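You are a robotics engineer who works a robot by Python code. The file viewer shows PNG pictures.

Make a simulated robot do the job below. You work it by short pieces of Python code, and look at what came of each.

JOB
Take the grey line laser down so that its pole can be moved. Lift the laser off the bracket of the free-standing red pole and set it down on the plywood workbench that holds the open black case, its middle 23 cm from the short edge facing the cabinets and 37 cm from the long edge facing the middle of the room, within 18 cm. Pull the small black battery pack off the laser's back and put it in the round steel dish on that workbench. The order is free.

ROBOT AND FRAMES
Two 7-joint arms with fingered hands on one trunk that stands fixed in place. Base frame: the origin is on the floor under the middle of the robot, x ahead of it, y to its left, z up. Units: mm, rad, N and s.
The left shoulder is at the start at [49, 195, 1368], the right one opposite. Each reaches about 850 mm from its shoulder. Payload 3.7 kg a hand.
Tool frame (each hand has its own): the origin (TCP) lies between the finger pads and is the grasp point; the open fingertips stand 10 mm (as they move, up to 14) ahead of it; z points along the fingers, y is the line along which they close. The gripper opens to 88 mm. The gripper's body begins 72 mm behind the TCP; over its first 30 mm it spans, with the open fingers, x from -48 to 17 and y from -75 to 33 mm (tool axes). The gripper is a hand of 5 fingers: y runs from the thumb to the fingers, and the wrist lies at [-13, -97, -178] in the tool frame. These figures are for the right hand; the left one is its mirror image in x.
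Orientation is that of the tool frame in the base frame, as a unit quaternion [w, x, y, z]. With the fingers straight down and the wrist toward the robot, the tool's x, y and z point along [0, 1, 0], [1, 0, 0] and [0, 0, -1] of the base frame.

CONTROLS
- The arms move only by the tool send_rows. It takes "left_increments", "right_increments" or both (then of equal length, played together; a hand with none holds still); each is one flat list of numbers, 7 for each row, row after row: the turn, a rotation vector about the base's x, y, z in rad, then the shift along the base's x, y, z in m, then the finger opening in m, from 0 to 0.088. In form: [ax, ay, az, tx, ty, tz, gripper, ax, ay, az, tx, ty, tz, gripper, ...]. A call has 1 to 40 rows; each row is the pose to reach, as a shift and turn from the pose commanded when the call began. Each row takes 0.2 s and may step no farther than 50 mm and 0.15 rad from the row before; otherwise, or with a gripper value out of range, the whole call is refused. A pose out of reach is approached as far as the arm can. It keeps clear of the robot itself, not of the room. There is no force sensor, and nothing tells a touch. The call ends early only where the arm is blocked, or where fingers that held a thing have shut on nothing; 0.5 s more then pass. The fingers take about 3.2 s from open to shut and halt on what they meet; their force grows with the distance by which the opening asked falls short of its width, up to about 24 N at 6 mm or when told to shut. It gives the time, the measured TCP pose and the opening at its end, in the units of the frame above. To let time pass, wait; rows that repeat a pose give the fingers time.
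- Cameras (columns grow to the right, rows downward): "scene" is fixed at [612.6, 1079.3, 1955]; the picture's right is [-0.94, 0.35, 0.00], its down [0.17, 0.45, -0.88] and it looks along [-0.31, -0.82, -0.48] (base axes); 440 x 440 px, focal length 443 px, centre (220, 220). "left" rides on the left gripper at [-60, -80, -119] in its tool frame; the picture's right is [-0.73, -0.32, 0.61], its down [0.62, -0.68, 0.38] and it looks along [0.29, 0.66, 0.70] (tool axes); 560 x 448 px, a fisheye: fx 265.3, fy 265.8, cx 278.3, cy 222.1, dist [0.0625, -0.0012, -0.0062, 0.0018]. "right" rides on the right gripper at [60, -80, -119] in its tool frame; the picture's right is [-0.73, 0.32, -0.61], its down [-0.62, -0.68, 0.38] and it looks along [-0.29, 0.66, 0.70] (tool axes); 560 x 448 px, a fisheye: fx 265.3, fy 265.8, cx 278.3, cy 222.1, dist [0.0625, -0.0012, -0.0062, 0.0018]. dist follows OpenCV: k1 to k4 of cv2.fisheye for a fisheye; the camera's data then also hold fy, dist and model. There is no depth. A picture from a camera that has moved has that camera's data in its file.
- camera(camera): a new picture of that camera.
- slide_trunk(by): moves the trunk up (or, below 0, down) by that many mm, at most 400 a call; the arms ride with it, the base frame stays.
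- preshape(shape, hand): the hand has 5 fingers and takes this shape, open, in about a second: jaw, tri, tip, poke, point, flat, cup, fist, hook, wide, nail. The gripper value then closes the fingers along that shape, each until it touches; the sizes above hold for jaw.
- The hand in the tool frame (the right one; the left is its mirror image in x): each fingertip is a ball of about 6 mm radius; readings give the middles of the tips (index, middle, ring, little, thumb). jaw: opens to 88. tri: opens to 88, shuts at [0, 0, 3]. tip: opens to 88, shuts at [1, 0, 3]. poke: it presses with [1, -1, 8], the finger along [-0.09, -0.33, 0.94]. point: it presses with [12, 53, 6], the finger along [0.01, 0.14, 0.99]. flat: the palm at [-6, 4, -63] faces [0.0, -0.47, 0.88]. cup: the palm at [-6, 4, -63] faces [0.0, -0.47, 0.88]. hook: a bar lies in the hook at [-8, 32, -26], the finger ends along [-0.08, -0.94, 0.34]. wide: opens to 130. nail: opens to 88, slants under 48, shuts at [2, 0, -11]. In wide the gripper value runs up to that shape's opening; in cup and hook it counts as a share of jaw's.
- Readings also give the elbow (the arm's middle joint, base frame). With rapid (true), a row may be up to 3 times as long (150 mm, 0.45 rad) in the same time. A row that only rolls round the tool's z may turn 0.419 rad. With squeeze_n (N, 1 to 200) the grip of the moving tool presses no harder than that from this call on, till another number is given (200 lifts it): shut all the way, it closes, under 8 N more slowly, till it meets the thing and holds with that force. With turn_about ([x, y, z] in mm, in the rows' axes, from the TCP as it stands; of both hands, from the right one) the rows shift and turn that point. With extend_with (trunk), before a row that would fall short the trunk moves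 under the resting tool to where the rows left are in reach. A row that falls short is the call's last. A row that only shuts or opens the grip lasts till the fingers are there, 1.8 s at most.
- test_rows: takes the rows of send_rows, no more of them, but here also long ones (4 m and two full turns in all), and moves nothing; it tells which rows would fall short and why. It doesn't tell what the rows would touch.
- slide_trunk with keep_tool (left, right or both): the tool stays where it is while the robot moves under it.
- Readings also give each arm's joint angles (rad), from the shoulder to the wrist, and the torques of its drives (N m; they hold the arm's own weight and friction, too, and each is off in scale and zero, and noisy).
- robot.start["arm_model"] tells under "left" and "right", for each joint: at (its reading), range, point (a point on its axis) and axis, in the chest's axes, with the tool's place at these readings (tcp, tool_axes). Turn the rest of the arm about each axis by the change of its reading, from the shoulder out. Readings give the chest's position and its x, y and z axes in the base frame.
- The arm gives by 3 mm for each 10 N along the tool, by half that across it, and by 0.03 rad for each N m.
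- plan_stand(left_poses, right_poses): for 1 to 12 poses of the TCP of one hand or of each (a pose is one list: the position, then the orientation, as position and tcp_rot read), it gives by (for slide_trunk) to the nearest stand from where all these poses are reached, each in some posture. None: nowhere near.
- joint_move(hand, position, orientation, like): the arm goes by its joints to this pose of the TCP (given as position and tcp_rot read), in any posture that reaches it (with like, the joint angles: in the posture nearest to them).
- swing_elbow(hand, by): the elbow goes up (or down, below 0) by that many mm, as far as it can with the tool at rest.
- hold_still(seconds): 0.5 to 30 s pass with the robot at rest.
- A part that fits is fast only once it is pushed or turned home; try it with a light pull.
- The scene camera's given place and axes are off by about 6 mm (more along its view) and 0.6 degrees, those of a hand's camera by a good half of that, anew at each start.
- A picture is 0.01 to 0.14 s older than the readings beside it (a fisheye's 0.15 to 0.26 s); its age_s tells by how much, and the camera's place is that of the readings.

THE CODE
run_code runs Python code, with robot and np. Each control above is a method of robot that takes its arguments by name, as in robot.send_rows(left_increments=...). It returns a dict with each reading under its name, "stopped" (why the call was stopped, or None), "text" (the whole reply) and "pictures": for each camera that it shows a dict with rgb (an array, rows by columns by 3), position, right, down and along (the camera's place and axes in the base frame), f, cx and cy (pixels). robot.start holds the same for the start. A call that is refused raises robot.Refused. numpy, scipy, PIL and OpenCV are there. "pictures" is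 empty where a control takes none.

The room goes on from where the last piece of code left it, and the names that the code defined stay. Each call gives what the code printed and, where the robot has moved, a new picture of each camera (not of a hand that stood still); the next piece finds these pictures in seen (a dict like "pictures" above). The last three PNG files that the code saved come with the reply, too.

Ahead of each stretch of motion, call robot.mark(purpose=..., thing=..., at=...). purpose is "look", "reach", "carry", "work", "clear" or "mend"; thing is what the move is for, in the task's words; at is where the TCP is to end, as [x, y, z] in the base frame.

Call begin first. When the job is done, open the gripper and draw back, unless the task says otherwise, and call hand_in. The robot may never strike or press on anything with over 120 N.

Request:
begin()

```text
The code runs in /workdir/runs/start0.
time_s: 0.0
left_position: [252.5, 348.1, 1725.7]
left_tcp_rot: [0.001, 0.707, 0.707, 0.001]
left_gripper_width: 87.6
left_shape: jaw
left_fingertips: [[-4.5, 48.6, 2.2], [8.9, 50.2, 2.4], [23.0, 50.6, 0.0], [35.9, 48.0, -15.7], [0.3, -50.8, 1.1]]
left_joint angles: [0.227, 2.442, 0.703, 1.145, 2.279, -1.932, 0.199]
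left_joint torques: [1.66, 8.28, 2.66, -2.98, -0.07, 0.52, 0.17]
left_elbow: [10.6, 394.9, 1633.1]
right_position: [533.0, -193.8, 1461.8]
right_tcp_rot: [0.0, 0.707, 0.707, 0.0]
right_gripper_width: 87.7
right_shape: jaw
right_fingertips: [[5.3, 49.1, 2.1], [-9.5, 49.7, 2.7], [-23.8, 49.9, 0.5], [-35.2, 48.1, -16.3], [-0.9, -49.7, 0.8]]
right_joint angles: [1.929, 0.794, -1.216, 1.679, 1.388, -1.737, 0.834]
right_joint torques: [14.22, -2.01, 6.25, -1.07, -0.46, 0.46, 0.05]
right_elbow: [280.1, -414.7, 1465.5]
trunk travel left (down, up): [-383.0, 33.0]
chest position: [29.5, -0.0, 1368.4]
chest axes: [[1.0, 0.0, 0.0035], [0.0, 1.0, 0.0], [-0.0035, 0.0, 1.0]]
at 0 s; pictures: scene, right, left
```

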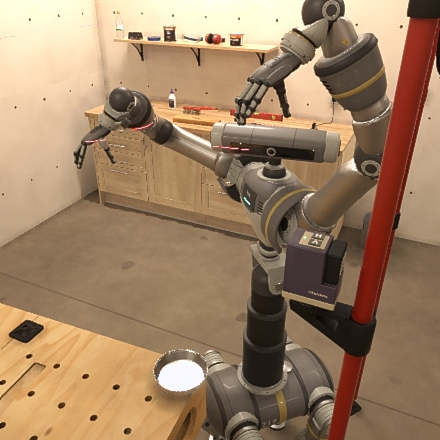

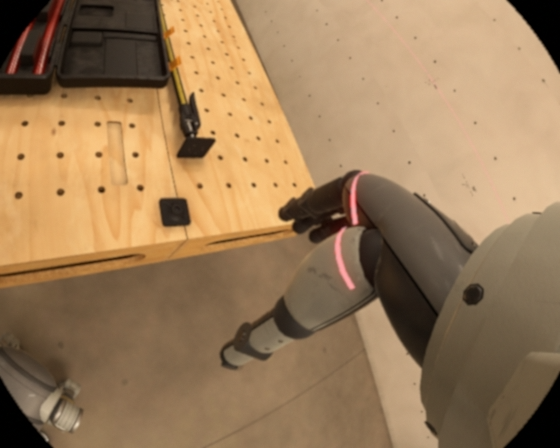

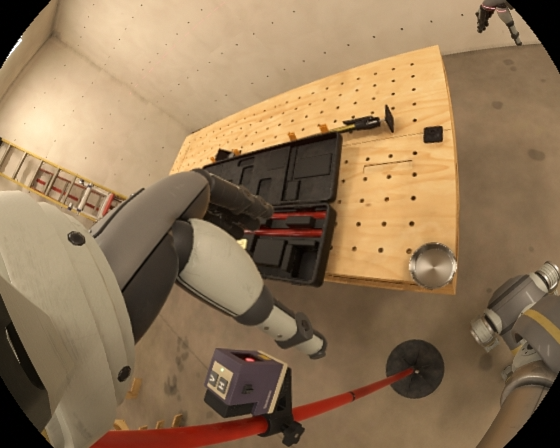

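```python
import cv2, json
from PIL import Image
S=robot.start
print(S.keys())
for k,v in S['pictures'].items():
    print(k,{a:(b if a!='rgb' else b.shape) for a,b in v.items()})
print(S['arm_model'])
def crop(pic,x0,y0,x1,y1,s,name,grid=0):
    im=pic['rgb'][y0:y1,x0:x1]
    im=cv2.resize(im,None,fx=s,fy=s,interpolation=cv2.INTER_CUBIC)
    im=np.ascontiguousarray(im)
    if grid:
        for x in range((x0//grid+1)*grid,x1,grid):
            X=int((x-x0+.5)*s); cv2.line(im,(X,0),(X,8),(0,255,255),1); cv2.putText(im,str(x),(X-12,20),0,0.4,(0,255,255),1)
        for y in range((y0//grid+1)*grid,y1,grid):
            Y=int((y-y0+.5)*s); cv2.line(im,(0,Y),(8,Y),(0,255,255),1); cv2.putText(im,str(y),(10,Y+4),0,0.4,(0,255,255),1)
    Image.fromarray(im).save(name)
P0=S['pictures']
crop(P0['scene'],260,200,400,380,6,'a.png',10)
crop(P0['left'],180,320,340,448,6,'b.png',10)
crop(P0['scene'],0,0,440,440,2,'c.png',20)
```

```text
dict_keys(['stopped', 'text', 'time_s', 'left_position', 'left_tcp_rot', 'left_gripper_width', 'left_shape', 'left_fingertips', 'left_joint angles', 'left_joint torques', 'left_elbow', 'right_position', 'right_tcp_rot', 'right_gripper_width', 'right_shape', 'right_fingertips', 'right_joint angles', 'right_joint torques', 'right_elbow', 'trunk travel left (down, up)', 'chest position', 'chest axes', 'pictures', 'arm_model'])
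scene {'position': array([ 612.6, 1079.3, 1955. ]), 'right': array([-0.9354,  0.3535,  0.    ]), 'down': array([ 0.1709,  0.4524, -0.8753]), 'along': array([-0.3094, -0.8188, -0.4836]), 'f': 442.6, 'cx': 220.0, 'cy': 220.0, 'age_s': 0.045, 'rgb': (440, 440, 3)}
right {'position': array([ 452. , -135.8, 1580.2]), 'right': array([ 0.3241, -0.7275,  0.6047]), 'down': array([-0.6811, -0.6231, -0.3845]), 'along': array([ 0.6565, -0.2873, -0.6974]), 'f': 265.3, 'cx': 278.3, 'cy': 222.1, 'fy': 265.8, 'dist': array([ 0.0625, -0.0012, -0.0062,  0.0018]), 'model': 'fisheye', 'age_s': 0.179, 'rgb': (448, 560, 3)}
left {'position': array([ 174.2,  289.1, 1843.8]), 'right': array([-0.3229, -0.7246, -0.6089]), 'down': array([-0.6795,  0.6253, -0.3837]), 'along': array([ 0.6589,  0.2899, -0.6942]), 'f': 265.3, 'cx': 278.3, 'cy': 222.1, 'fy': 265.8, 'dist': array([ 0.0625, -0.0012, -0.0062,  0.0018]), 'model': 'fisheye', 'age_s': 0.231, 'rgb': (448, 560, 3)}
{'left': {'at': [0.22637, 2.44259, 0.70267, 1.14494, 2.2794, -1.93278, 0.19862], 'range': [[-1.15192, 2.96706], [-0.40143, 2.56563], [-2.56563, 2.56563], [0.03491, 2.51327], [-2.86234, 2.86234], [-2.00713, 2.00713], [-3.00197, 3.00197]], 'point': [[20.0, 125.0, 0.0], [20.0, 195.0, 0.0], [2.8, 259.2, 74.5], [-17.7, 394.3, 265.5], [20.8, 399.9, 360.7], [129.7, 361.3, 534.7], [162.7, 361.2, 490.7]], 'axis': [[0.0, -1.0, 0.0], [0.9745, 0.0, 0.2244], [0.1718, -0.6435, -0.7459], [0.7399, 0.5842, -0.3335], [-0.5213, 0.1847, -0.8331], [-0.1587, -0.9803, -0.118], [-0.5995, 0.0007, 0.8004]], 'slides': [False, False, False, False, False, False, False], 'tcp': [226.1, 348.6, 356.6], 'tool_axes': [[0.0007, 1.0, -0.0003], [1.0, -0.0007, -0.0029], [-0.0029, -0.0003, -1.0]]}, 'right': {'at': [1.92824, 0.79482, -1.21632, 1.67918, 1.38719, -1.73695,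 0.83392], 'range': [[-1.15192, 2.96706], [-0.40143, 2.56563], [-2.56563, 2.56563], [0.03491, 2.51327], [-2.86234, 2.86234], [-2.00713, 2.00713], [-3.00197, 3.00197]], 'point': [[20.0, -125.0, 0.0], [20.0, -195.0, 0.0], [85.5, -266.3, 24.5], [253.5, -412.8, 98.3], [317.2, -360.2, 159.5], [407.3, -207.6, 270.1], [440.3, -207.6, 226.1]], 'axis': [[0.0, -1.0, 0.0], [0.3498, 0.0, -0.9368], [0.6562, -0.7137, 0.245], [-0.5601, -0.2431, 0.7919], [0.4317, 0.7303, 0.5295], [0.5929, -0.6721, 0.4436], [0.599, 0.0, -0.8007]], 'slides': [False, False, False, False, False, False, False], 'tcp': [503.6, -195.0, 91.9], 'tool_axes': [[0.0, 1.0, 0.0], [1.0, 0.0, -0.0035], [-0.0035, 0.0, -1.0]]}}
at 0 s; pictures: a.png, b.png, c.png
```

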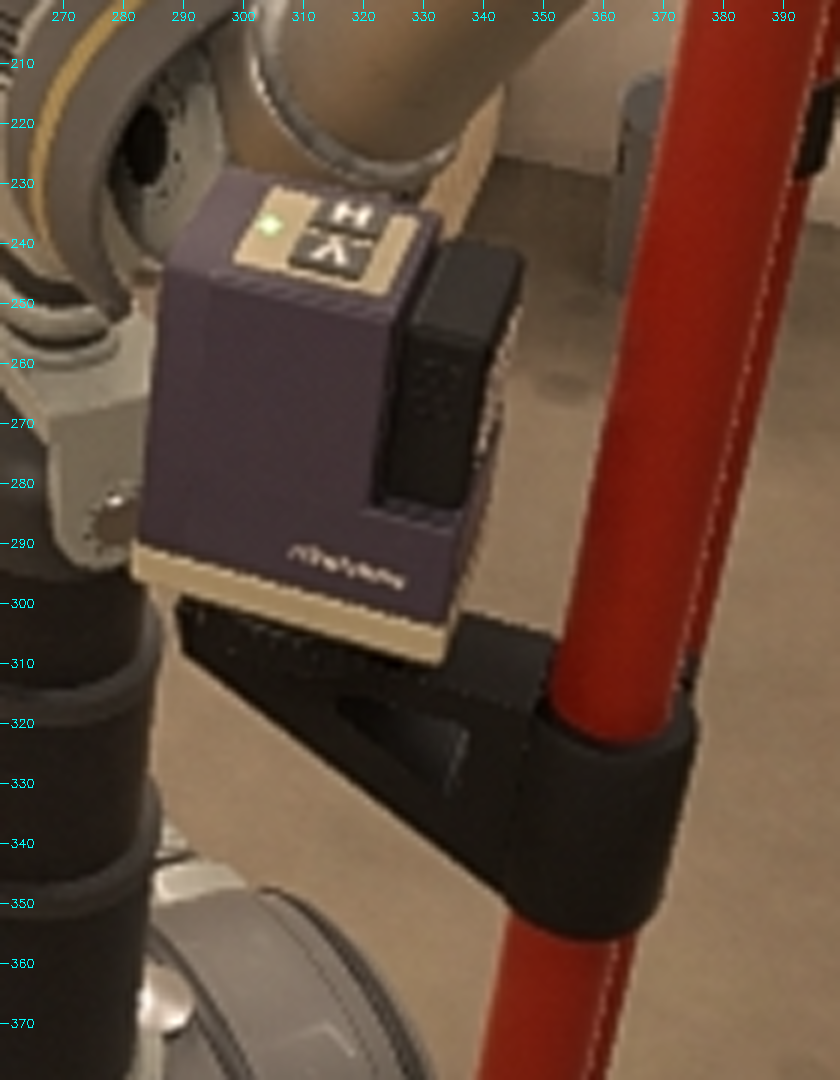

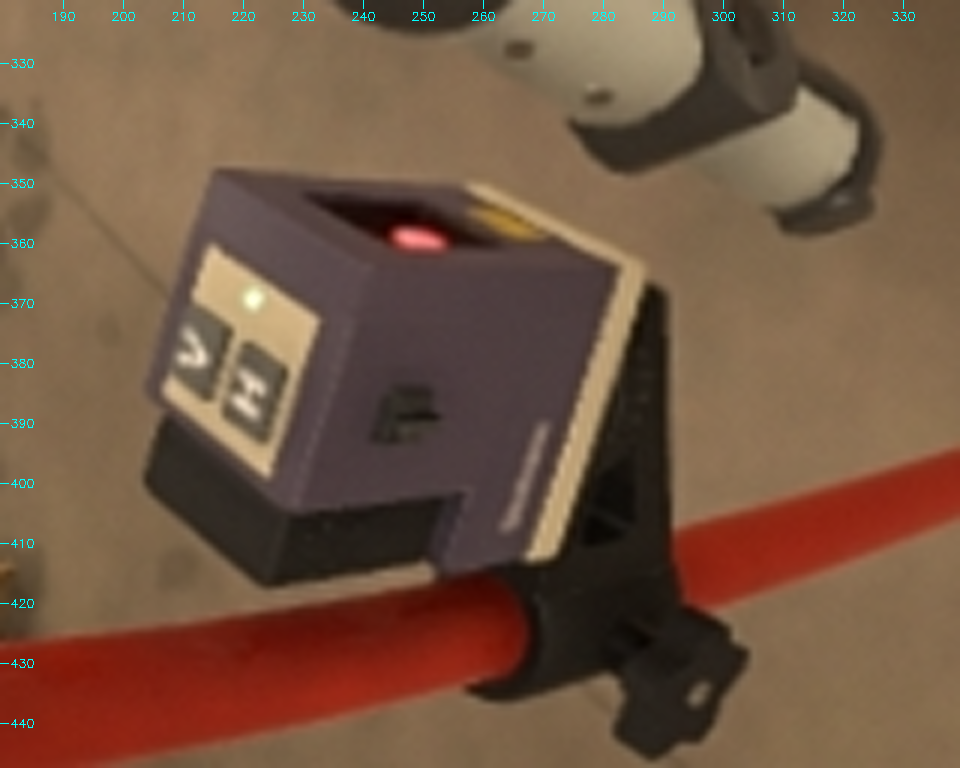

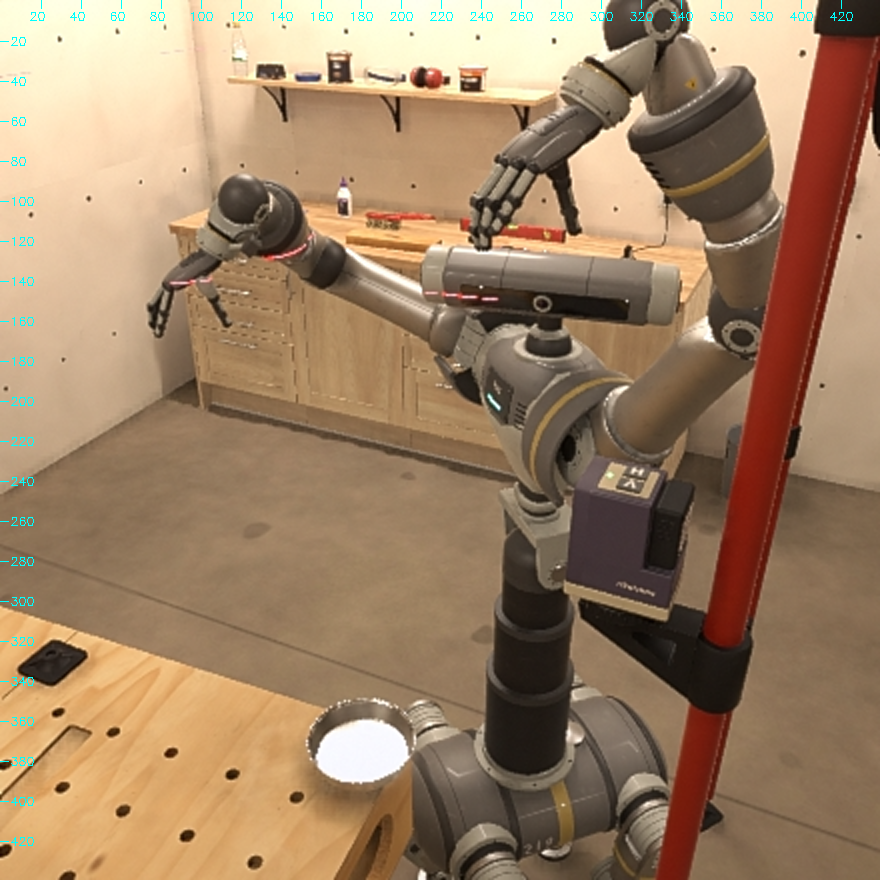

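```python
def ray(pic,u,v):
    if pic.get('model')=='fisheye':
        K=np.array([[pic['f'],0,pic['cx']],[0,pic['fy'],pic['cy']],[0,0,1]])
        xd=(u-pic['cx'])/pic['f']; yd=(v-pic['cy'])/pic['fy']; td=np.hypot(xd,yd); k=pic['dist']
        t=td
        for i in range(20):
            f=t*(1+k[0]*t**2+k[1]*t**4+k[2]*t**6+k[3]*t**8)-td
            df=1+3*k[0]*t**2+5*k[1]*t**4+7*k[2]*t**6+9*k[3]*t**8
            t-=f/df
        s=np.sin(t)/max(td,1e-9)
        d=np.array([xd*s,yd*s,np.cos(t)])
    else:
        d=np.array([(u-pic['cx'])/pic['f'],(v-pic['cy'])/pic['f'],1.]); d/=np.linalg.norm(d)
    w=d[0]*np.array(pic['right'])+d[1]*np.array(pic['down'])+d[2]*np.array(pic['along'])
    return np.array(pic['position'],float),w/np.linalg.norm(w)
def proj(pic,P):
    P=np.atleast_2d(np.array(P,float))-pic['position']
    x=P@pic['right'];y=P@pic['down'];z=P@pic['along']
    if pic.get('model')=='fisheye':
        r=np.hypot(x,y);t=np.arctan2(r,z);k=pic['dist']
        td=t*(1+k[0]*t**2+k[1]*t**4+k[2]*t**6+k[3]*t**8)
        o=np.stack([pic['cx']+pic['f']*td*x/r,pic['cy']+pic['fy']*td*y/r],1)
    else:
        o=np.stack([pic['cx']+pic['f']*x/z,pic['cy']+pic['f']*y/z],1)
    return o
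def tri(*obs):
    A=np.zeros((3,3));b=np.zeros(3);rs=[]
    for pic,u,v in obs:
        o,d=ray(pic,u,v);M=np.eye(3)-np.outer(d,d);A+=M;b+=M@o;rs.append((o,M))
    p=np.linalg.solve(A,b)
    return p,[float(np.linalg.norm(M@(p-o))) for o,M in rs]
def onz(pic,u,v,z):
    o,d=ray(pic,u,v);return o+d*(z-o[2])/d[2]
np.set_printoptions(precision=3,suppress=True,linewidth=150)
crop(P0['left'],300,30,480,310,4,'a.png',10)
crop(P0['right'],0,0,340,300,3,'b.png',20)
crop(P0['scene'],0,290,230,440,4,'c.png',10)
```

```text
at 0 s; pictures: a.png, b.png, c.png
```

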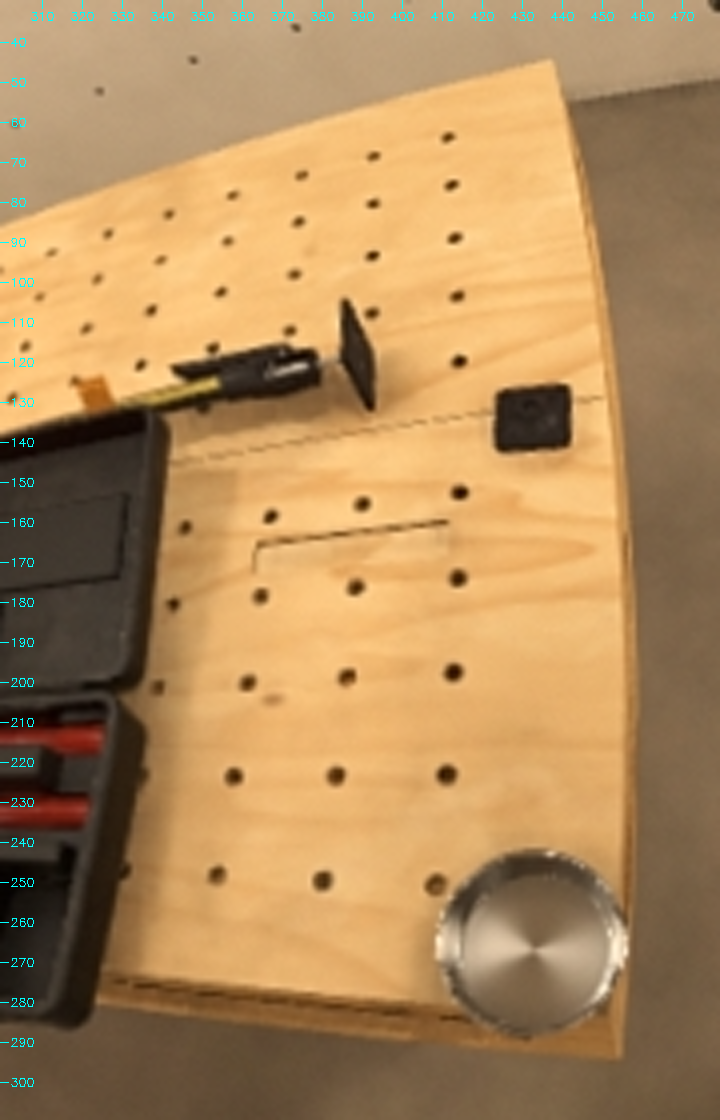

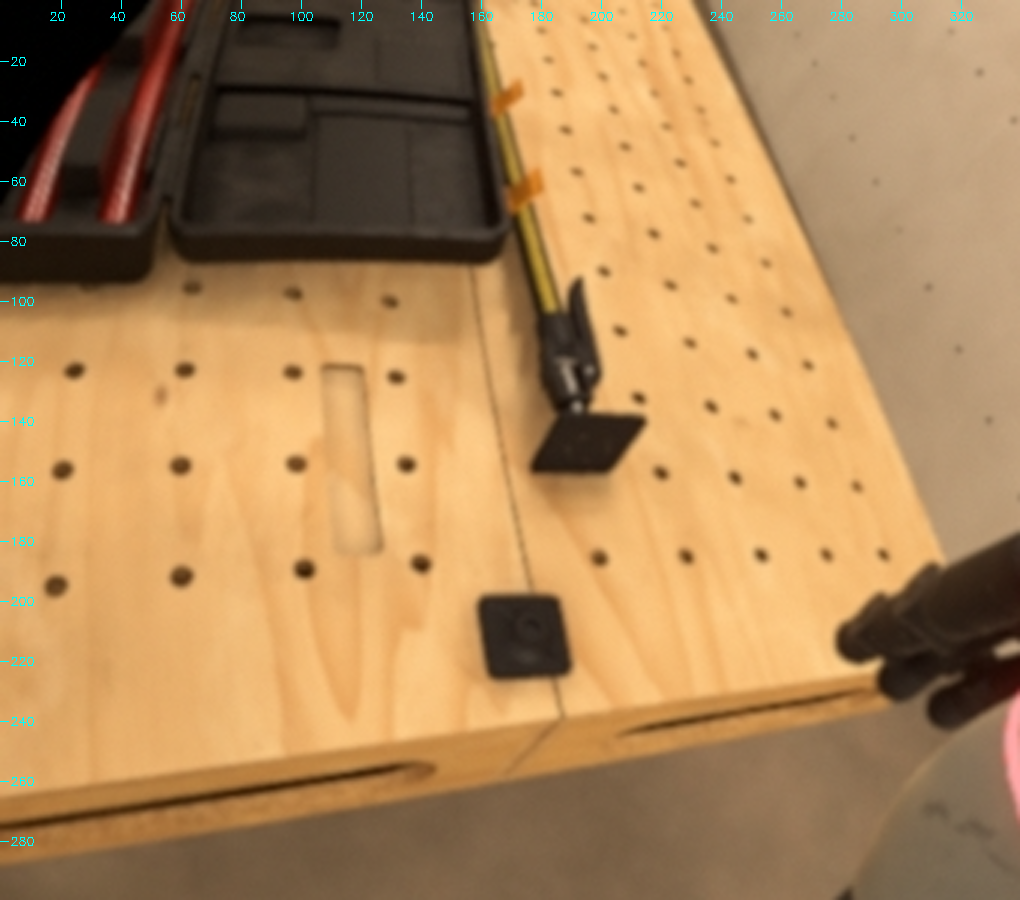

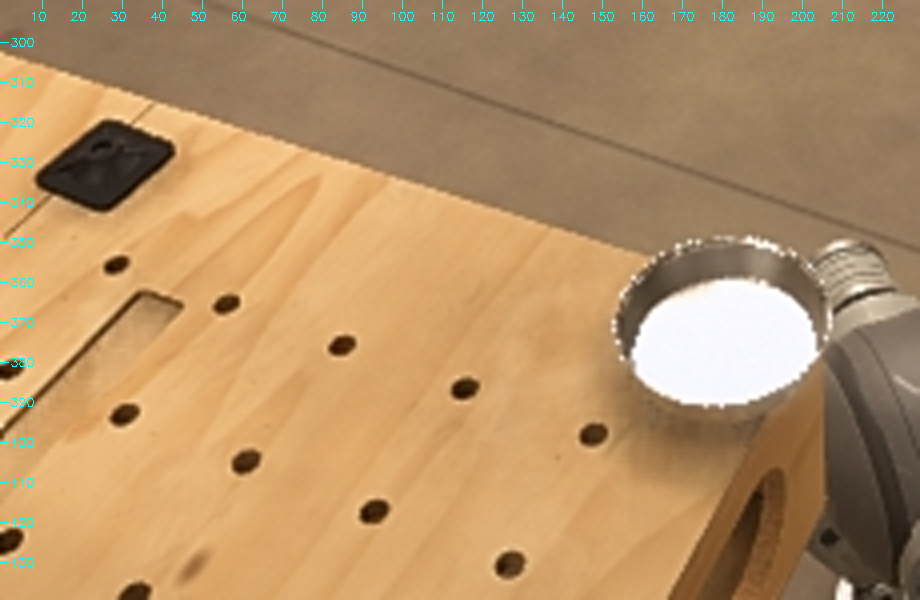

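```python
sc,L,Rr=P0['scene'],P0['left'],P0['right']
hl=[(414.5,152.5),(414,174),(413,197.5),(411,223),(408.3,250.5)]
hs=[(28.7,355.6),(56.2,365.2),(85,375.7),(115.7,386.5),(147.8,398)]
hr=[(140,187.5),(101,189.3),(60,191.7),(18,195)]
for i in range(5):
    ob=[(L,*hl[i]),(sc,*hs[i])]+([(Rr,*hr[i])] if i<4 else [])
    print(tri(*ob), tri(*ob[:2]))
def cs(X,Y): return (260+X/6-.5,200+Y/6-.5)
def cl(X,Y): return (180+X/6-.5,320+Y/6-.5)
pairs={'top front +y':((165,268),(217,170)),'top front -y':((228,167),(370,262)),'top back +y':((392,318),(146,392)),'top back -y':((440,210),(292,512)),
'led':((269,224),(253,298)),'V':((330,250),(195,352)),'H':((352,213),(250,390)),
'bat back +y':((485,342),(144,482)),'bat back -y':((523,255),(268,586)),
'panel f+':((233,262),(212,244)),'panel f-':((273,186),(321,317)),'panel b+':((383,296),(162,392)),'panel b-':((420,217),(270,479))}
for k,(a,b) in pairs.items():
    print(k,tri((sc,*cs(*a)),(L,*cl(*b))))
print('dish',tri((sc,180,370),(L,432.5,265)))
print('plate',tri((sc,25,326),(L,432.5,132),(Rr,176,208)))
```

```text
(array([803.957,   0.008, 974.81 ]), [8.109463030987923, 4.553698398491516, 5.232569749752766]) (array([799.627,   9.797, 986.188]), [3.5446257725415364, 3.5446257725415724])
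(array([730.525,  66.061, 974.006]), [8.18932974926807, 4.523538983143177, 5.41147961229233]) (array([726.835,  75.367, 985.974]), [3.2734377029426804, 3.2734377029427573])
(array([657.621, 132.093, 972.132]), [7.812464261326729, 4.1893512021653505, 5.304952412704865]) (array([654.751, 140.41 , 984.066]), [2.704539973194969, 2.704539973195038])
(array([583.873, 198.657, 971.239]), [8.129911722386984, 3.964215328168498, 5.901979041933936]) (array([581.839, 206.756, 984.336]), [1.6956203253284314, 1.6956203253283684])
(array([509.307, 272.552, 983.33 ]), [1.1255813716969736, 1.1255813716969703]) (array([509.307, 272.552, 983.33 ]), [1.1255813716969736, 1.1255813716969703])
top front +y (array([ 309.398,  567.007, 1587.997]), [1.9941176216874061, 1.9941176216874494])
top front -y (array([ 269.432,  527.084, 1588.574]), [2.9238891023534173, 2.923889102353455])
top back +y (array([ 268.074,  609.763, 1588.686]), [1.9188470428426672, 1.918847042842757])
top back -y (array([ 227.407,  569.38 , 1589.108]), [1.8234420282914836, 1.823442028291527])
led (array([ 275.502,  561.859, 1591.034]), [1.673668328992251, 1.6736683289921686])
V (array([ 269.715,  582.613, 1593.576]), [1.5873980267111216, 1.5873980267110799])
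H (array([ 255.076,  568.141, 1593.399]), [2.344817666358636, 2.344817666358838])
bat back +y (array([ 248.864,  622.92 , 1585.001]), [1.8779204683097726, 1.877920468309745])
bat back -y (array([ 214.639,  589.747, 1583.726]), [2.0957559763041096, 2.0957559763041798])
panel f+ (array([ 292.786,  572.954, 1589.512]), [1.950630100141173, 1.950630100141136])
panel f- (array([ 263.901,  543.488, 1590.228]), [2.021878344425192, 2.021878344425137])
panel b+ (array([ 265.809,  601.967, 1590.086]), [1.7887553855511265, 1.7887553855510987])
panel b- (array([ 235.819,  572.246, 1590.322]), [1.9306954337389515, 1.9306954337389286])
dish (array([ 410.597,  241.13 , 1016.12 ]), [1.4453701208174774, 1.445370120817607])
plate (array([ 808.565, -106.521,  998.587]), [5.904794286313483, 8.952056577870632, 4.111247024830754])
at 0 s; pictures: none, as the robot has not moved
```

```python
def avg(cam,n=8):
    ps=[robot.camera(camera=cam)['pictures'][cam] for i in range(n)]
    p=dict(ps[-1]); p['f32']=np.mean([q['rgb'].astype(np.float32) for q in ps],0); p['rgb']=np.clip(p['f32']+.5,0,255).astype(np.uint8)
    p['sd']=float(np.std([q['rgb'].astype(np.float32) for q in ps],0).mean())
    return p
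def gam(pic,g=0.5):
    p=dict(pic); a=pic.get('f32',pic['rgb']).astype(np.float32)
    p['rgb']=(255*(a/255)**g).clip(0,255).astype(np.uint8); return p
A0={c:avg(c) for c in ['scene','left']}
print([A0[c]['sd'] for c in A0], A0['left']['position'])
crop(gam(A0['scene']),275,220,365,325,10,'a.png',10)
crop(gam(A0['left']),195,340,305,448,9,'b.png',10)
```

```text
[0.6883096098899841, 4.894213676452637] [ 174.2  289.1 1843.8]
at 0 s; pictures: a.png, b.png
```

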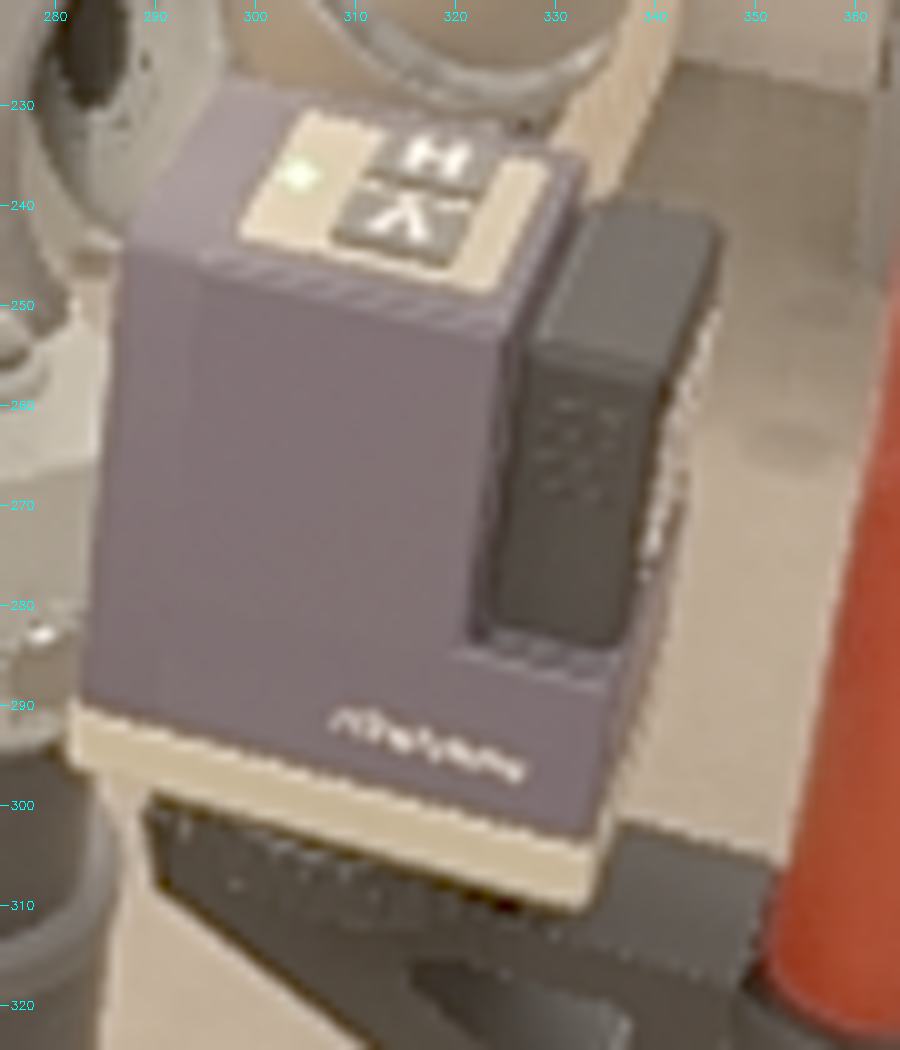

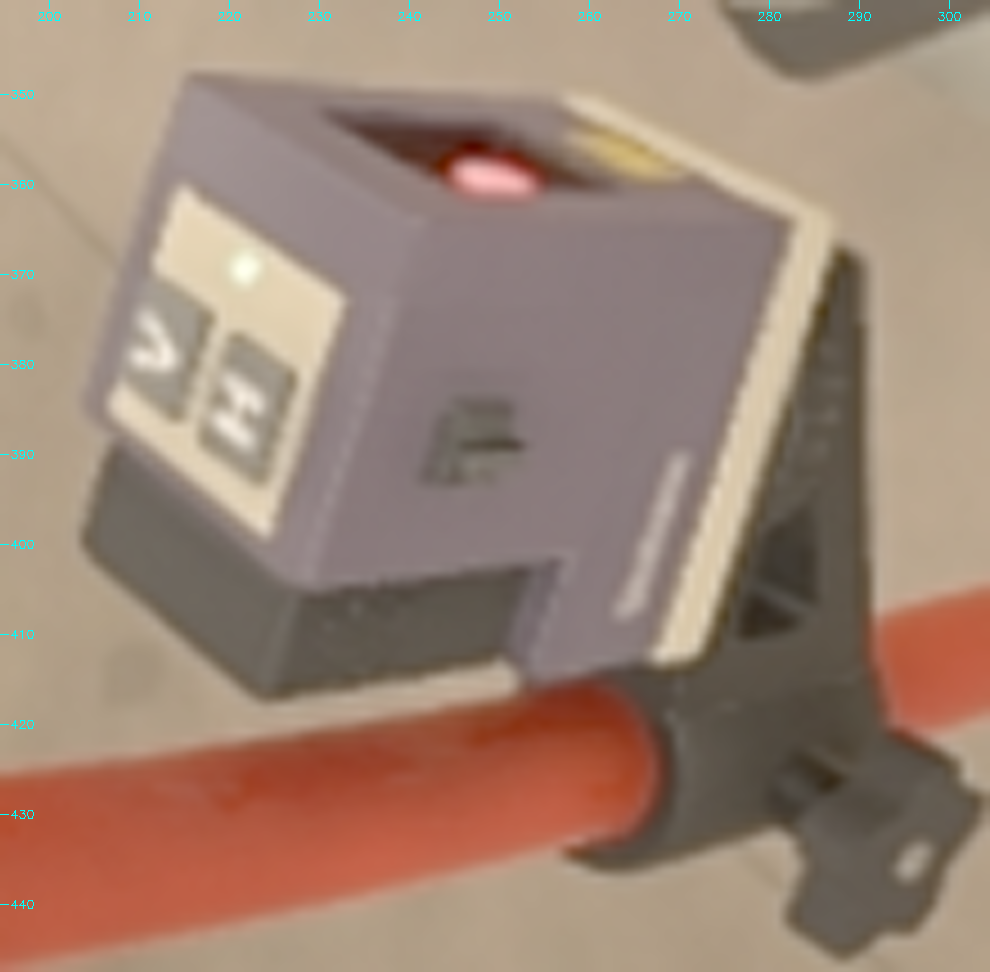

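```python
A0['right']=avg('right')
from scipy.spatial.transform import Rotation as Ro
def q2R(q): return Ro.from_quat([q[1],q[2],q[3],q[0]]).as_matrix()
def R2q(R):
    q=Ro.from_matrix(R).as_quat(); return [q[3],q[0],q[1],q[2]]
def tips(st,h): return np.array(st[h+'_position'])+np.array(st[h+'_fingertips'])@q2R(st[h+'_tcp_rot']).T
def overlay(pic,box,s,name,pts=(),lines=(),g=0.7,grid=10):
    x0,y0,x1,y1=box
    crop(gam(pic,g),x0,y0,x1,y1,s,name,grid)
    im=np.array(Image.open(name))
    f=lambda uv:(int(round((uv[0]-x0+.5)*s)),int(round((uv[1]-y0+.5)*s)))
    for P in pts:
        cv2.circle(im,f(proj(pic,P)[0]),3,(0,255,0),-1)
    for a,b in lines:
        uv=proj(pic,np.linspace(a,b,8))
        for i in range(7): cv2.line(im,f(uv[i]),f(uv[i+1]),(0,255,0),1)
    Image.fromarray(im).save(name)
overlay(A0['scene'],(220,70,310,140),10,'a.png',tips(S,'left'))
overlay(A0['scene'],(60,120,130,180),10,'b.png',tips(S,'right'))
overlay(A0['left'],(200,0,560,380),3,'c.png',list(tips(S,'left'))+list(tips(S,'right')),grid=20)
```

```text
at 0 s; pictures: a.png, b.png, c.png
```

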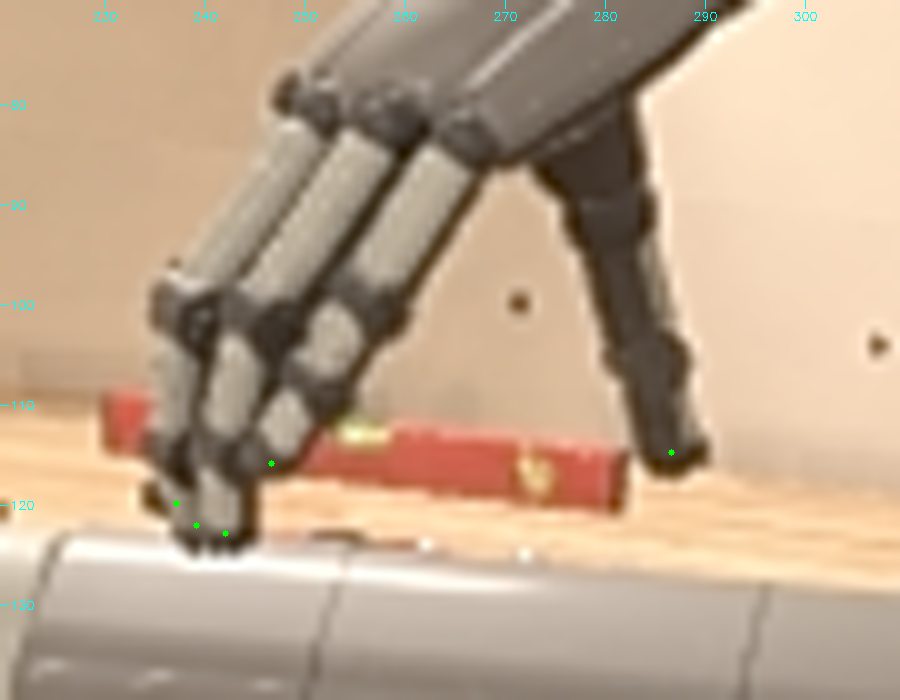

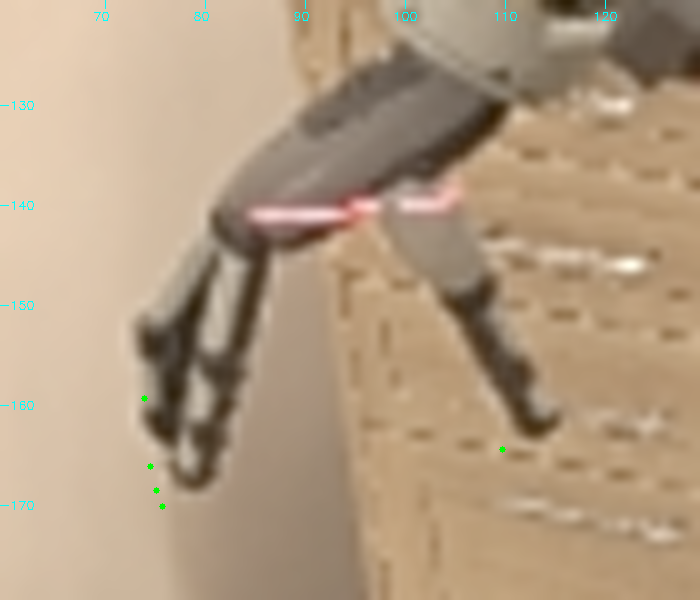

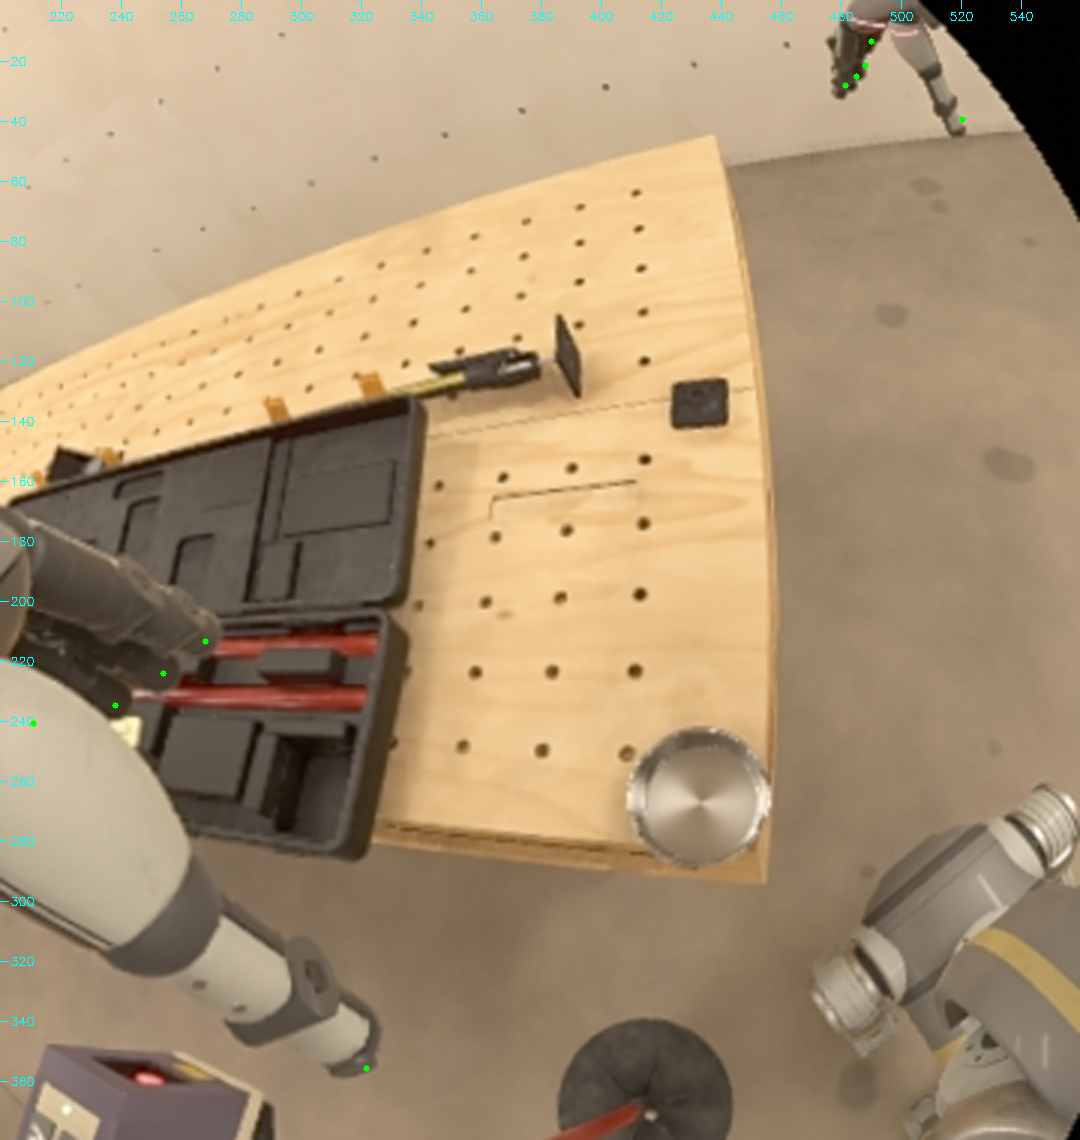

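```python
from scipy.optimize import least_squares
def cen(pic,u,v,r=4):
    a=pic['f32'].mean(2)
    for it in range(3):
        U,V=int(round(u)),int(round(v)); w=a[V-r:V+r+1,U-r:U+r+1]
        if w.shape!=(2*r+1,2*r+1): return None
        bg=np.percentile(w,80); d=np.clip(bg-w-0.25*(bg-w.min()),0,None)
        yy,xx=np.mgrid[-r:r+1,-r:r+1]; u=U+(d*xx).sum()/d.sum(); v=V+(d*yy).sum()/d.sum()
    return u,v
# grid idx (i along the short edge from near long edge, j along the long edge)
G={'left':{(4,0):(414.5,152.5),(3,0):(414,174),(2,0):(413,197.5),(1,0):(411,223),(4,1):(390,155.3),(3,1):(388.5,176.3),(2,1):(386.3,198.8),(1,1):(383.5,223.3),(0,1):(380,249.5),(4,2):(367.3,158.5),(3,2):(364.7,178.5),(2,2):(361.5,200),(1,2):(358,223.5),(0,2):(353.8,248.3),(4,3):(345.8,161.3),(3,3):(343,180.5)},
'scene':{(4,0):(28.7,355.6),(3,0):(56.2,365.2),(2,0):(85,375.7),(1,0):(115.7,386.5),(0,0):(147.8,398),(3,1):(30.7,393),(2,1):(61,405),(1,1):(93,417.3),(0,1):(127,430.5)},
'right':{(4,0):(140,187.5),(3,0):(101,189.3),(2,0):(60,191.7),(1,0):(18,195),(4,1):(135,154.3),(3,1):(98.3,154),(2,1):(59.7,154.8),(1,1):(20.5,156),(4,2):(131.7,125),(3,2):(97.3,123.5),(2,2):(61.2,122.8),(1,2):(24.5,123),(4,3):(129.5,100),(3,3):(97.3,97.3),(2,3):(63.7,95.3)}}
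for c in G:
    for k in G[c]: G[c][k]=cen(A0[c],*G[c][k],r=5 if c!='left' else 4)
def corr(pic,d):
    p=dict(pic); M=np.stack([pic['right'],pic['down'],pic['along']],1)
    p['position']=pic['position']+M@d[:3]; M2=M@Ro.from_rotvec(d[3:6]).as_matrix()
    p['right'],p['down'],p['along']=M2[:,0],M2[:,1],M2[:,2]; return p
def cs2(X,Y): return (275+X/10-.5,220+Y/10-.5)
def cl2(X,Y): return (195+X/9-.5,340+Y/9-.5)
tl,tr=tips(S,'left'),tips(S,'right')
known=[('scene',tl[4],(286.7,113.5),1.2),('scene',tl[2],(242.2,121.5),1.2),('scene',tl[3],(246.7,114),1.2),('scene',tr[4],(113.2,161),1),('scene',tr[0],(78.7,166),1),('left',tr[4],(518,41.5),1),('left',tr[0],(479.5,29.5),1)]
free=[(cs2(299,175),cl2(244,268)),(cs2(400,220),cl2(157,347)),(cs2(437,157),cl2(242,407)),(cs2(238,236),cl2(183,184)),(cs2(303,109),cl2(347,298)),(cs2(488,294),cl2(106,407)),(cs2(548,162),cl2(271,540))]
cams=['scene','left','right']
def res(x):
    r=[];C={}
    for i,c in enumerate(cams):
        d=x[6*i:6*i+6]; C[c]=corr(A0[c],d); k=1 if c=='scene' else 0.65
        r+=list(d/np.array([4*k,4*k,7*k,.007*k,.007*k,.007*k]))
    g=x[18:23]; e1=np.array([np.cos(g[3]),np.sin(g[3]),0]); e2=np.array([-e1[1],e1[0],0])
    for c in G:
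        for (i,j),uv in G[c].items(): r+=list((proj(C[c],g[:3]+g[4]*(i*e1+j*e2))[0]-uv)/0.25)
    for c,P,uv,s in known: r+=list((proj(C[c],P)[0]-uv)/s)
    F=x[23:].reshape(-1,3)
    for P,(a,b) in zip(F,free): r+=list((proj(C['scene'],P)[0]-a)/.5)+list((proj(C['left'],P)[0]-b)/.5)
    return np.array(r)
x0=np.r_[np.zeros(18),509,272,975,-0.73,98,np.concatenate([tri((sc,*a),(L,*b))[0] for a,b in free])]
sol=least_squares(res,x0,x_scale='jac'); x=sol.x
cov=np.linalg.inv(sol.jac.T@sol.jac); sd=np.sqrt(np.diag(cov))
print(sol.cost,len(sol.fun)); print(x[:18].reshape(3,6)*[1,1,1,1000,1000,1000]); print(x[18:23],sd[18:23]); print(x[23:].reshape(-1,3),sd[23:26])
D={c:x[6*i:6*i+6].copy() for i,c in enumerate(cams)}
C0={c:corr(A0[c],D[c]) for c in cams}
```

```text
123.62936809358433 140
[[  6.432  -1.126  -4.295  -7.515  -8.856  -9.235]
 [  0.873   6.663  -2.287   3.561  14.694 -13.262]
 [  3.406  -8.474  -1.167 -19.835  11.713 -14.379]]
[511.33  259.867 947.162  -0.728 102.756] [1.875 1.85  3.791 0.002 0.458]
[[ 269.37   558.603 1584.038]
 [ 263.497  579.172 1586.366]
 [ 248.609  564.291 1586.344]
 [ 286.819  569.316 1582.471]
 [ 257.859  539.84  1583.658]
 [ 259.264  598.175 1583.099]
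 [ 229.32   568.041 1583.641]] [1.584 2.438 1.446]
at 0 s; pictures: none, as the robot has not moved
```

```python
def res(x):
    r=[];C={}
    for i,c in enumerate(cams):
        d=x[6*i:6*i+6]; C[c]=corr(A0[c],d); k=1 if c=='scene' else 0.65
        r+=list(d/np.array([4*k,4*k,7*k,.007*k,.007*k,.007*k]))
    g=x[18:24]; e1=np.array([np.cos(g[3]),np.sin(g[3]),0]); e2=np.array([-e1[1],e1[0],0])
    for c in G:
        for (i,j),uv in G[c].items(): r+=list((proj(C[c],g[:3]+g[4]*i*e1+g[5]*j*e2)[0]-uv)/0.25)
    for c,P,uv,s in known: r+=list((proj(C[c],P)[0]-uv)/s)
    F=x[24:].reshape(-1,3)
    for P,(a,b) in zip(F,free): r+=list((proj(C['scene'],P)[0]-a)/.5)+list((proj(C['left'],P)[0]-b)/.5)
    return np.array(r)
x0=np.r_[np.zeros(18),509,272,975,-0.73,98,98,np.concatenate([tri((sc,*a),(L,*b))[0] for a,b in free])]
sol=least_squares(res,x0,x_scale='jac'); x=sol.x
cov=np.linalg.inv(sol.jac.T@sol.jac); sd=np.sqrt(np.diag(cov))
print(sol.cost,len(sol.fun)); print(x[:18].reshape(3,6)*[1,1,1,1000,1000,1000]); print(x[18:24],sd[18:24]); print(x[24:].reshape(-1,3),sd[24:27])
D={c:x[6*i:6*i+6].copy() for i,c in enumerate(cams)}
C0={c:corr(A0[c],D[c]) for c in cams}
print(sol.fun[-42:])
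```

```text
28.485397612520764 140
[[  2.014   0.826 -11.071  -6.252  -3.504  -8.689]
 [  1.444   0.686  -7.086  -2.492   3.575  -5.899]
 [ -0.401  -3.138   0.031  -6.654   4.431  -1.511]]
[511.788 266.148 953.511  -0.73  101.486 104.706] [1.866 1.89  3.751 0.002 0.457 0.483]
[[ 272.136  564.423 1586.29 ]
 [ 266.282  585.448 1588.878]
 [ 251.012  570.195 1588.584]
 [ 289.937  575.425 1584.946]
 [ 260.313  545.176 1585.606]
 [ 262.06   604.782 1585.83 ]
 [ 231.325  573.901 1585.838]] [1.618 2.5   1.458]
[ 0.492 -0.19   0.706 -0.443  0.721  0.088 -1.18  -0.116 -0.408  0.215 -0.367 -0.151 -0.137  0.327  0.205 -0.012  0.038 -0.177  0.226 -0.025  0.052
 -0.204 -0.574  0.074 -0.125  0.489 -0.53   0.014 -0.097  0.484  0.197 -0.013  0.032 -0.159 -0.055  0.008 -0.015  0.052  0.281 -0.053  0.068 -0.238]
at 0 s; pictures: none, as the robot has not moved
```

```python
sc,L,Rr=C0['scene'],C0['left'],C0['right']
# laser frame: origin front-face middle at the bottom; a = toward the back, b = toward the plain (+y) side, z up
def LF(p):
    th=p[3]; a=np.array([np.cos(th),np.sin(th),0]); b=np.array([a[1],-a[0],0]); return np.array(p[:3]),a,b
obsL=[('scene',cs2(125,247),lambda W,H,L1,L2,hs:(0,W/2,H)),('scene',cs2(228,74),lambda W,H,L1,L2,hs:(0,-W/2,H)),
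('scene',cs2(500,335),lambda W,H,L1,L2,hs:(L1,W/2,H-1)),('scene',cs2(585,157),lambda W,H,L1,L2,hs:(L1,-W/2+1,H-1)),
('scene',cs2(67,764),lambda W,H,L1,L2,hs:(0,W/2+1,0)),('scene',cs2(586,910),lambda W,H,L1,L2,hs:(L2,W/2+1,0)),
('scene',cs2(465,650),lambda W,H,L1,L2,hs:(L1,W/2,hs)),('scene',cs2(610,685),lambda W,H,L1,L2,hs:(L2,W/2,hs)),
('left',cl2(188,72),lambda W,H,L1,L2,hs:(0,W/2,H)),('left',cl2(425,215),lambda W,H,L1,L2,hs:(0,-W/2,H)),
('left',cl2(82,410),lambda W,H,L1,L2,hs:(L1,W/2-1,H-1)),('left',cl2(305,592),lambda W,H,L1,L2,hs:(L1,-W/2,H-1)),
('left',cl2(836,220),lambda W,H,L1,L2,hs:(0,-W/2-1,0)),('left',cl2(695,661),lambda W,H,L1,L2,hs:(L2,-W/2-1,0)),
('left',cl2(565,557),lambda W,H,L1,L2,hs:(L1,-W/2,hs)),('left',cl2(523,690),lambda W,H,L1,L2,hs:(L2,-W/2,hs))]
def r2(p):
    o,a,b=LF(p); r=[]
    for c,uv,f in obsL:
        q=f(*p[4:]); r+=list(proj(C0[c],o+q[0]*a+q[1]*b+[0,0,q[2]])[0]-uv)
    return r
s=least_squares(r2,[290,547,1495,2.35,57,90,60,80,30]); pL=s.x; print(pL,np.degrees(pL[3]),s.fun)
o,a,b=LF(pL); W,H,L1,L2,hs=pL[4:]
def loc(P): return np.array([(P-o)@a,(P-o)@b,P[2]-o[2]])
def onb(pic,uv,bv):
    c,d=ray(pic,*uv); return loc(c+d*(bv-(c-o)@b)/(d@b))
for n,XY in {'sw tf':(447,403),'sw bf':(513,400),'sw tb':(421,485),'sw bb':(492,480),'sw knob tip':(525,443)}.items(): print(n,onb(L,cl2(*XY),-W/2-.5),onb(L,cl2(*XY),-W/2-5))
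print('bat', loc(tri((sc,*cs2(660,372)),(L,*cl2(80,542)))[0]), loc(tri((sc,*cs2(722,225)),(L,*cl2(265,700)))[0]))
for XY in [(528,345),(660,372),(490,628),(620,648),(545,400),(620,420),(540,485),(605,500)]: print('bat side',onb(sc,cs2(*XY),24))
# pole
print('pole collar top', tri((sc,*cs(612,712)),(L,*cl(480,630))))
print('pole foot',onz(L,416,371,10))
zb=953.5
for n,pic,uv in [('short',L,(437.5,44.5)),('short',L,(451,128)),('short',L,(455.5,200)),('short',L,(455,240)),('short',sc,(0,302.5)),('short',sc,(160,352.5)),('short',Rr,(187,239)),('short',Rr,(0,265)),('long',L,(325,272.5)),('long',L,(413,279.5)),('long',sc,(166,439)),('long',sc,(189,395)),('case',L,(322,280)),('case',Rr,(50,93)),('case',Rr,(160,87)),('slot',L,(363.5,165.8)),('slot',L,(411.3,159.7)),('slot',sc,(45,365.5)),('slot',sc,(35,362)),('slot',Rr,(107,121.5))]:
    P=onz(pic,*uv,zb); g=x[18:24]; e1=np.array([np.cos(g[3]),np.sin(g[3]),0]); e2=np.array([-e1[1],e1[0],0])
    print(n,P,(P-g[:3])@e1,(P-g[:3])@e2)
print('dish',tri((sc,180,370),(L,432.5,265)))
```

```text
[ 286.852  549.107 1480.816    2.352   59.569  103.541   61.703   87.357   44.386] 134.77837606869755 [-0.728 -0.416 -0.356 -0.158  0.37   0.603  0.225  0.492  0.067 -0.226 -0.379 -0.132 -0.559 -0.527  1.03   0.26  -0.66  -0.108 -0.557  0.844  0.405
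  0.18   0.252 -0.025  0.254  0.005 -0.015 -0.614  0.281 -0.028  0.079 -0.192]
sw tf [ 29.982 -30.285  86.186] [ 27.471 -34.785  91.476]
sw bf [ 30.277 -30.285  71.358] [ 27.761 -34.785  76.928]
sw tb [ 44.176 -30.285  86.103] [ 41.398 -34.785  91.395]
sw bb [ 44.566 -30.285  70.204] [ 41.781 -34.785  75.795]
sw knob tip [ 38.319 -30.285  65.194] [ 35.652 -34.785  70.879]
bat [84.39  23.963 99.779] [ 84.683 -24.804  98.759]
bat side [64.51  24.    99.128]
bat side [84.686 24.    99.957]
bat side [65.166 24.    44.859]
bat side [85.619 24.    47.587]
bat side [68.308 24.    89.977]
bat side [79.968 24.    89.675]
bat side [69.518 24.    74.226]
bat side [79.674 24.    74.472]
pole collar top (array([ 193.681,  643.751, 1457.386]), [1.0519292233308333, 1.0519292233307582])
pole foot [168.741 634.392  10.   ]
short [1238.879 -587.496  953.5  ] 1111.0235321628975 -151.64629512055848
short [ 789.431 -187.806  953.5  ] 509.56407104429667 -153.3097080259926
short [547.645  25.839 953.5  ] 186.91731227903955 -155.2289893428493
short [439.418 122.178 953.5  ] 42.023536729263725 -155.55948349653585
short [ 909.151 -299.497  953.5  ] 673.2589938868973 -156.7618994999066
short [441.965 116.407 953.5  ] 47.76945920568138 -158.16331279697968
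short [ 784.054 -185.304  953.5  ] 503.88762414331694 -155.02915558349136
short [450.241 113.779 953.5  ] 55.69000297108035 -154.60611563279056
long [642.554 568.735 953.5  ] -104.22798911873119 312.7219501778592
long [421.104 311.084 953.5  ] -97.55177823125203 -26.95326320365864
long [495.092 399.769 953.5  ] -101.51670380660097 88.47398382551711
long [404.145 294.353 953.5  ] -99.04074349045274 -50.73005501795738
case [623.591 593.832 953.5  ] -135.09312237070068 318.78921019414196
case [846.487 398.121 953.5  ] 161.51810947534483 321.4844996666098
case [1161.511  215.338  953.5  ] 518.1850545334773 395.22837757152865
slot [936.323 185.306 953.5  ] 370.3454696548879 222.73215270603075
slot [799.136  27.262 953.5  ] 373.4349241014316 13.474644607243631
slot [769.338  51.382 953.5  ] 335.14451688533006 11.590880339013127
slot [796.64   27.312 953.5  ] 371.54070881457204 11.848178965676997
slot [905.482 207.29  953.5  ] 332.7008008299912 218.56103797605144
dish (array([410.787, 233.641, 988.967]), [0.1991469978121491, 0.19914699781204678])
at 0 s; pictures: none, as the robot has not moved
```

```python
def raw(pic,box,s,name,lo,hi,interp=cv2.INTER_NEAREST):
    x0,y0,x1,y1=box; a_=pic['f32'][y0:y1,x0:x1]
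    im=((a_-lo)/(hi-lo)*255).clip(0,255).astype(np.uint8)
    Image.fromarray(cv2.resize(im,None,fx=s,fy=s,interpolation=interp)).save(name)
raw(A0['scene'],(315,232,355,295),16,'a.png',10,70)
AL=avg('left',30)
raw(AL,(198,375,265,425),14,'b.png',15,85,cv2.INTER_CUBIC)
def toolR(y,z):
    y=np.array(y,float);z=np.array(z,float);z/=np.linalg.norm(z);y-=z*(y@z);y/=np.linalg.norm(y);return np.stack([np.cross(y,z),y,z],1)
def pose(p,R): return [float(v) for v in p]+[float(v) for v in R2q(R)]
for X in (650,700,763,820):
    r=robot.plan_stand(left_poses=[pose([X,142,1030],toolR([1,0,0],[0,0,-1]))]); print('L',X,r['text'][:200])
    r=robot.plan_stand(right_poses=[pose([X,142,1030],toolR([.89,.46,0],[0,0,-1]))]); print('R',X,r['text'][:200])
```

```text
L 650 by: -100.0
R 650 by: -200.0
L 700 by: -200.0
R 700 by: -300.0
L 763 by: -200.0
R 763 by: -300.0
L 820 by: -300.0
R 820 by: -300.0
at 0 s; pictures: scene, a.png, b.png
```

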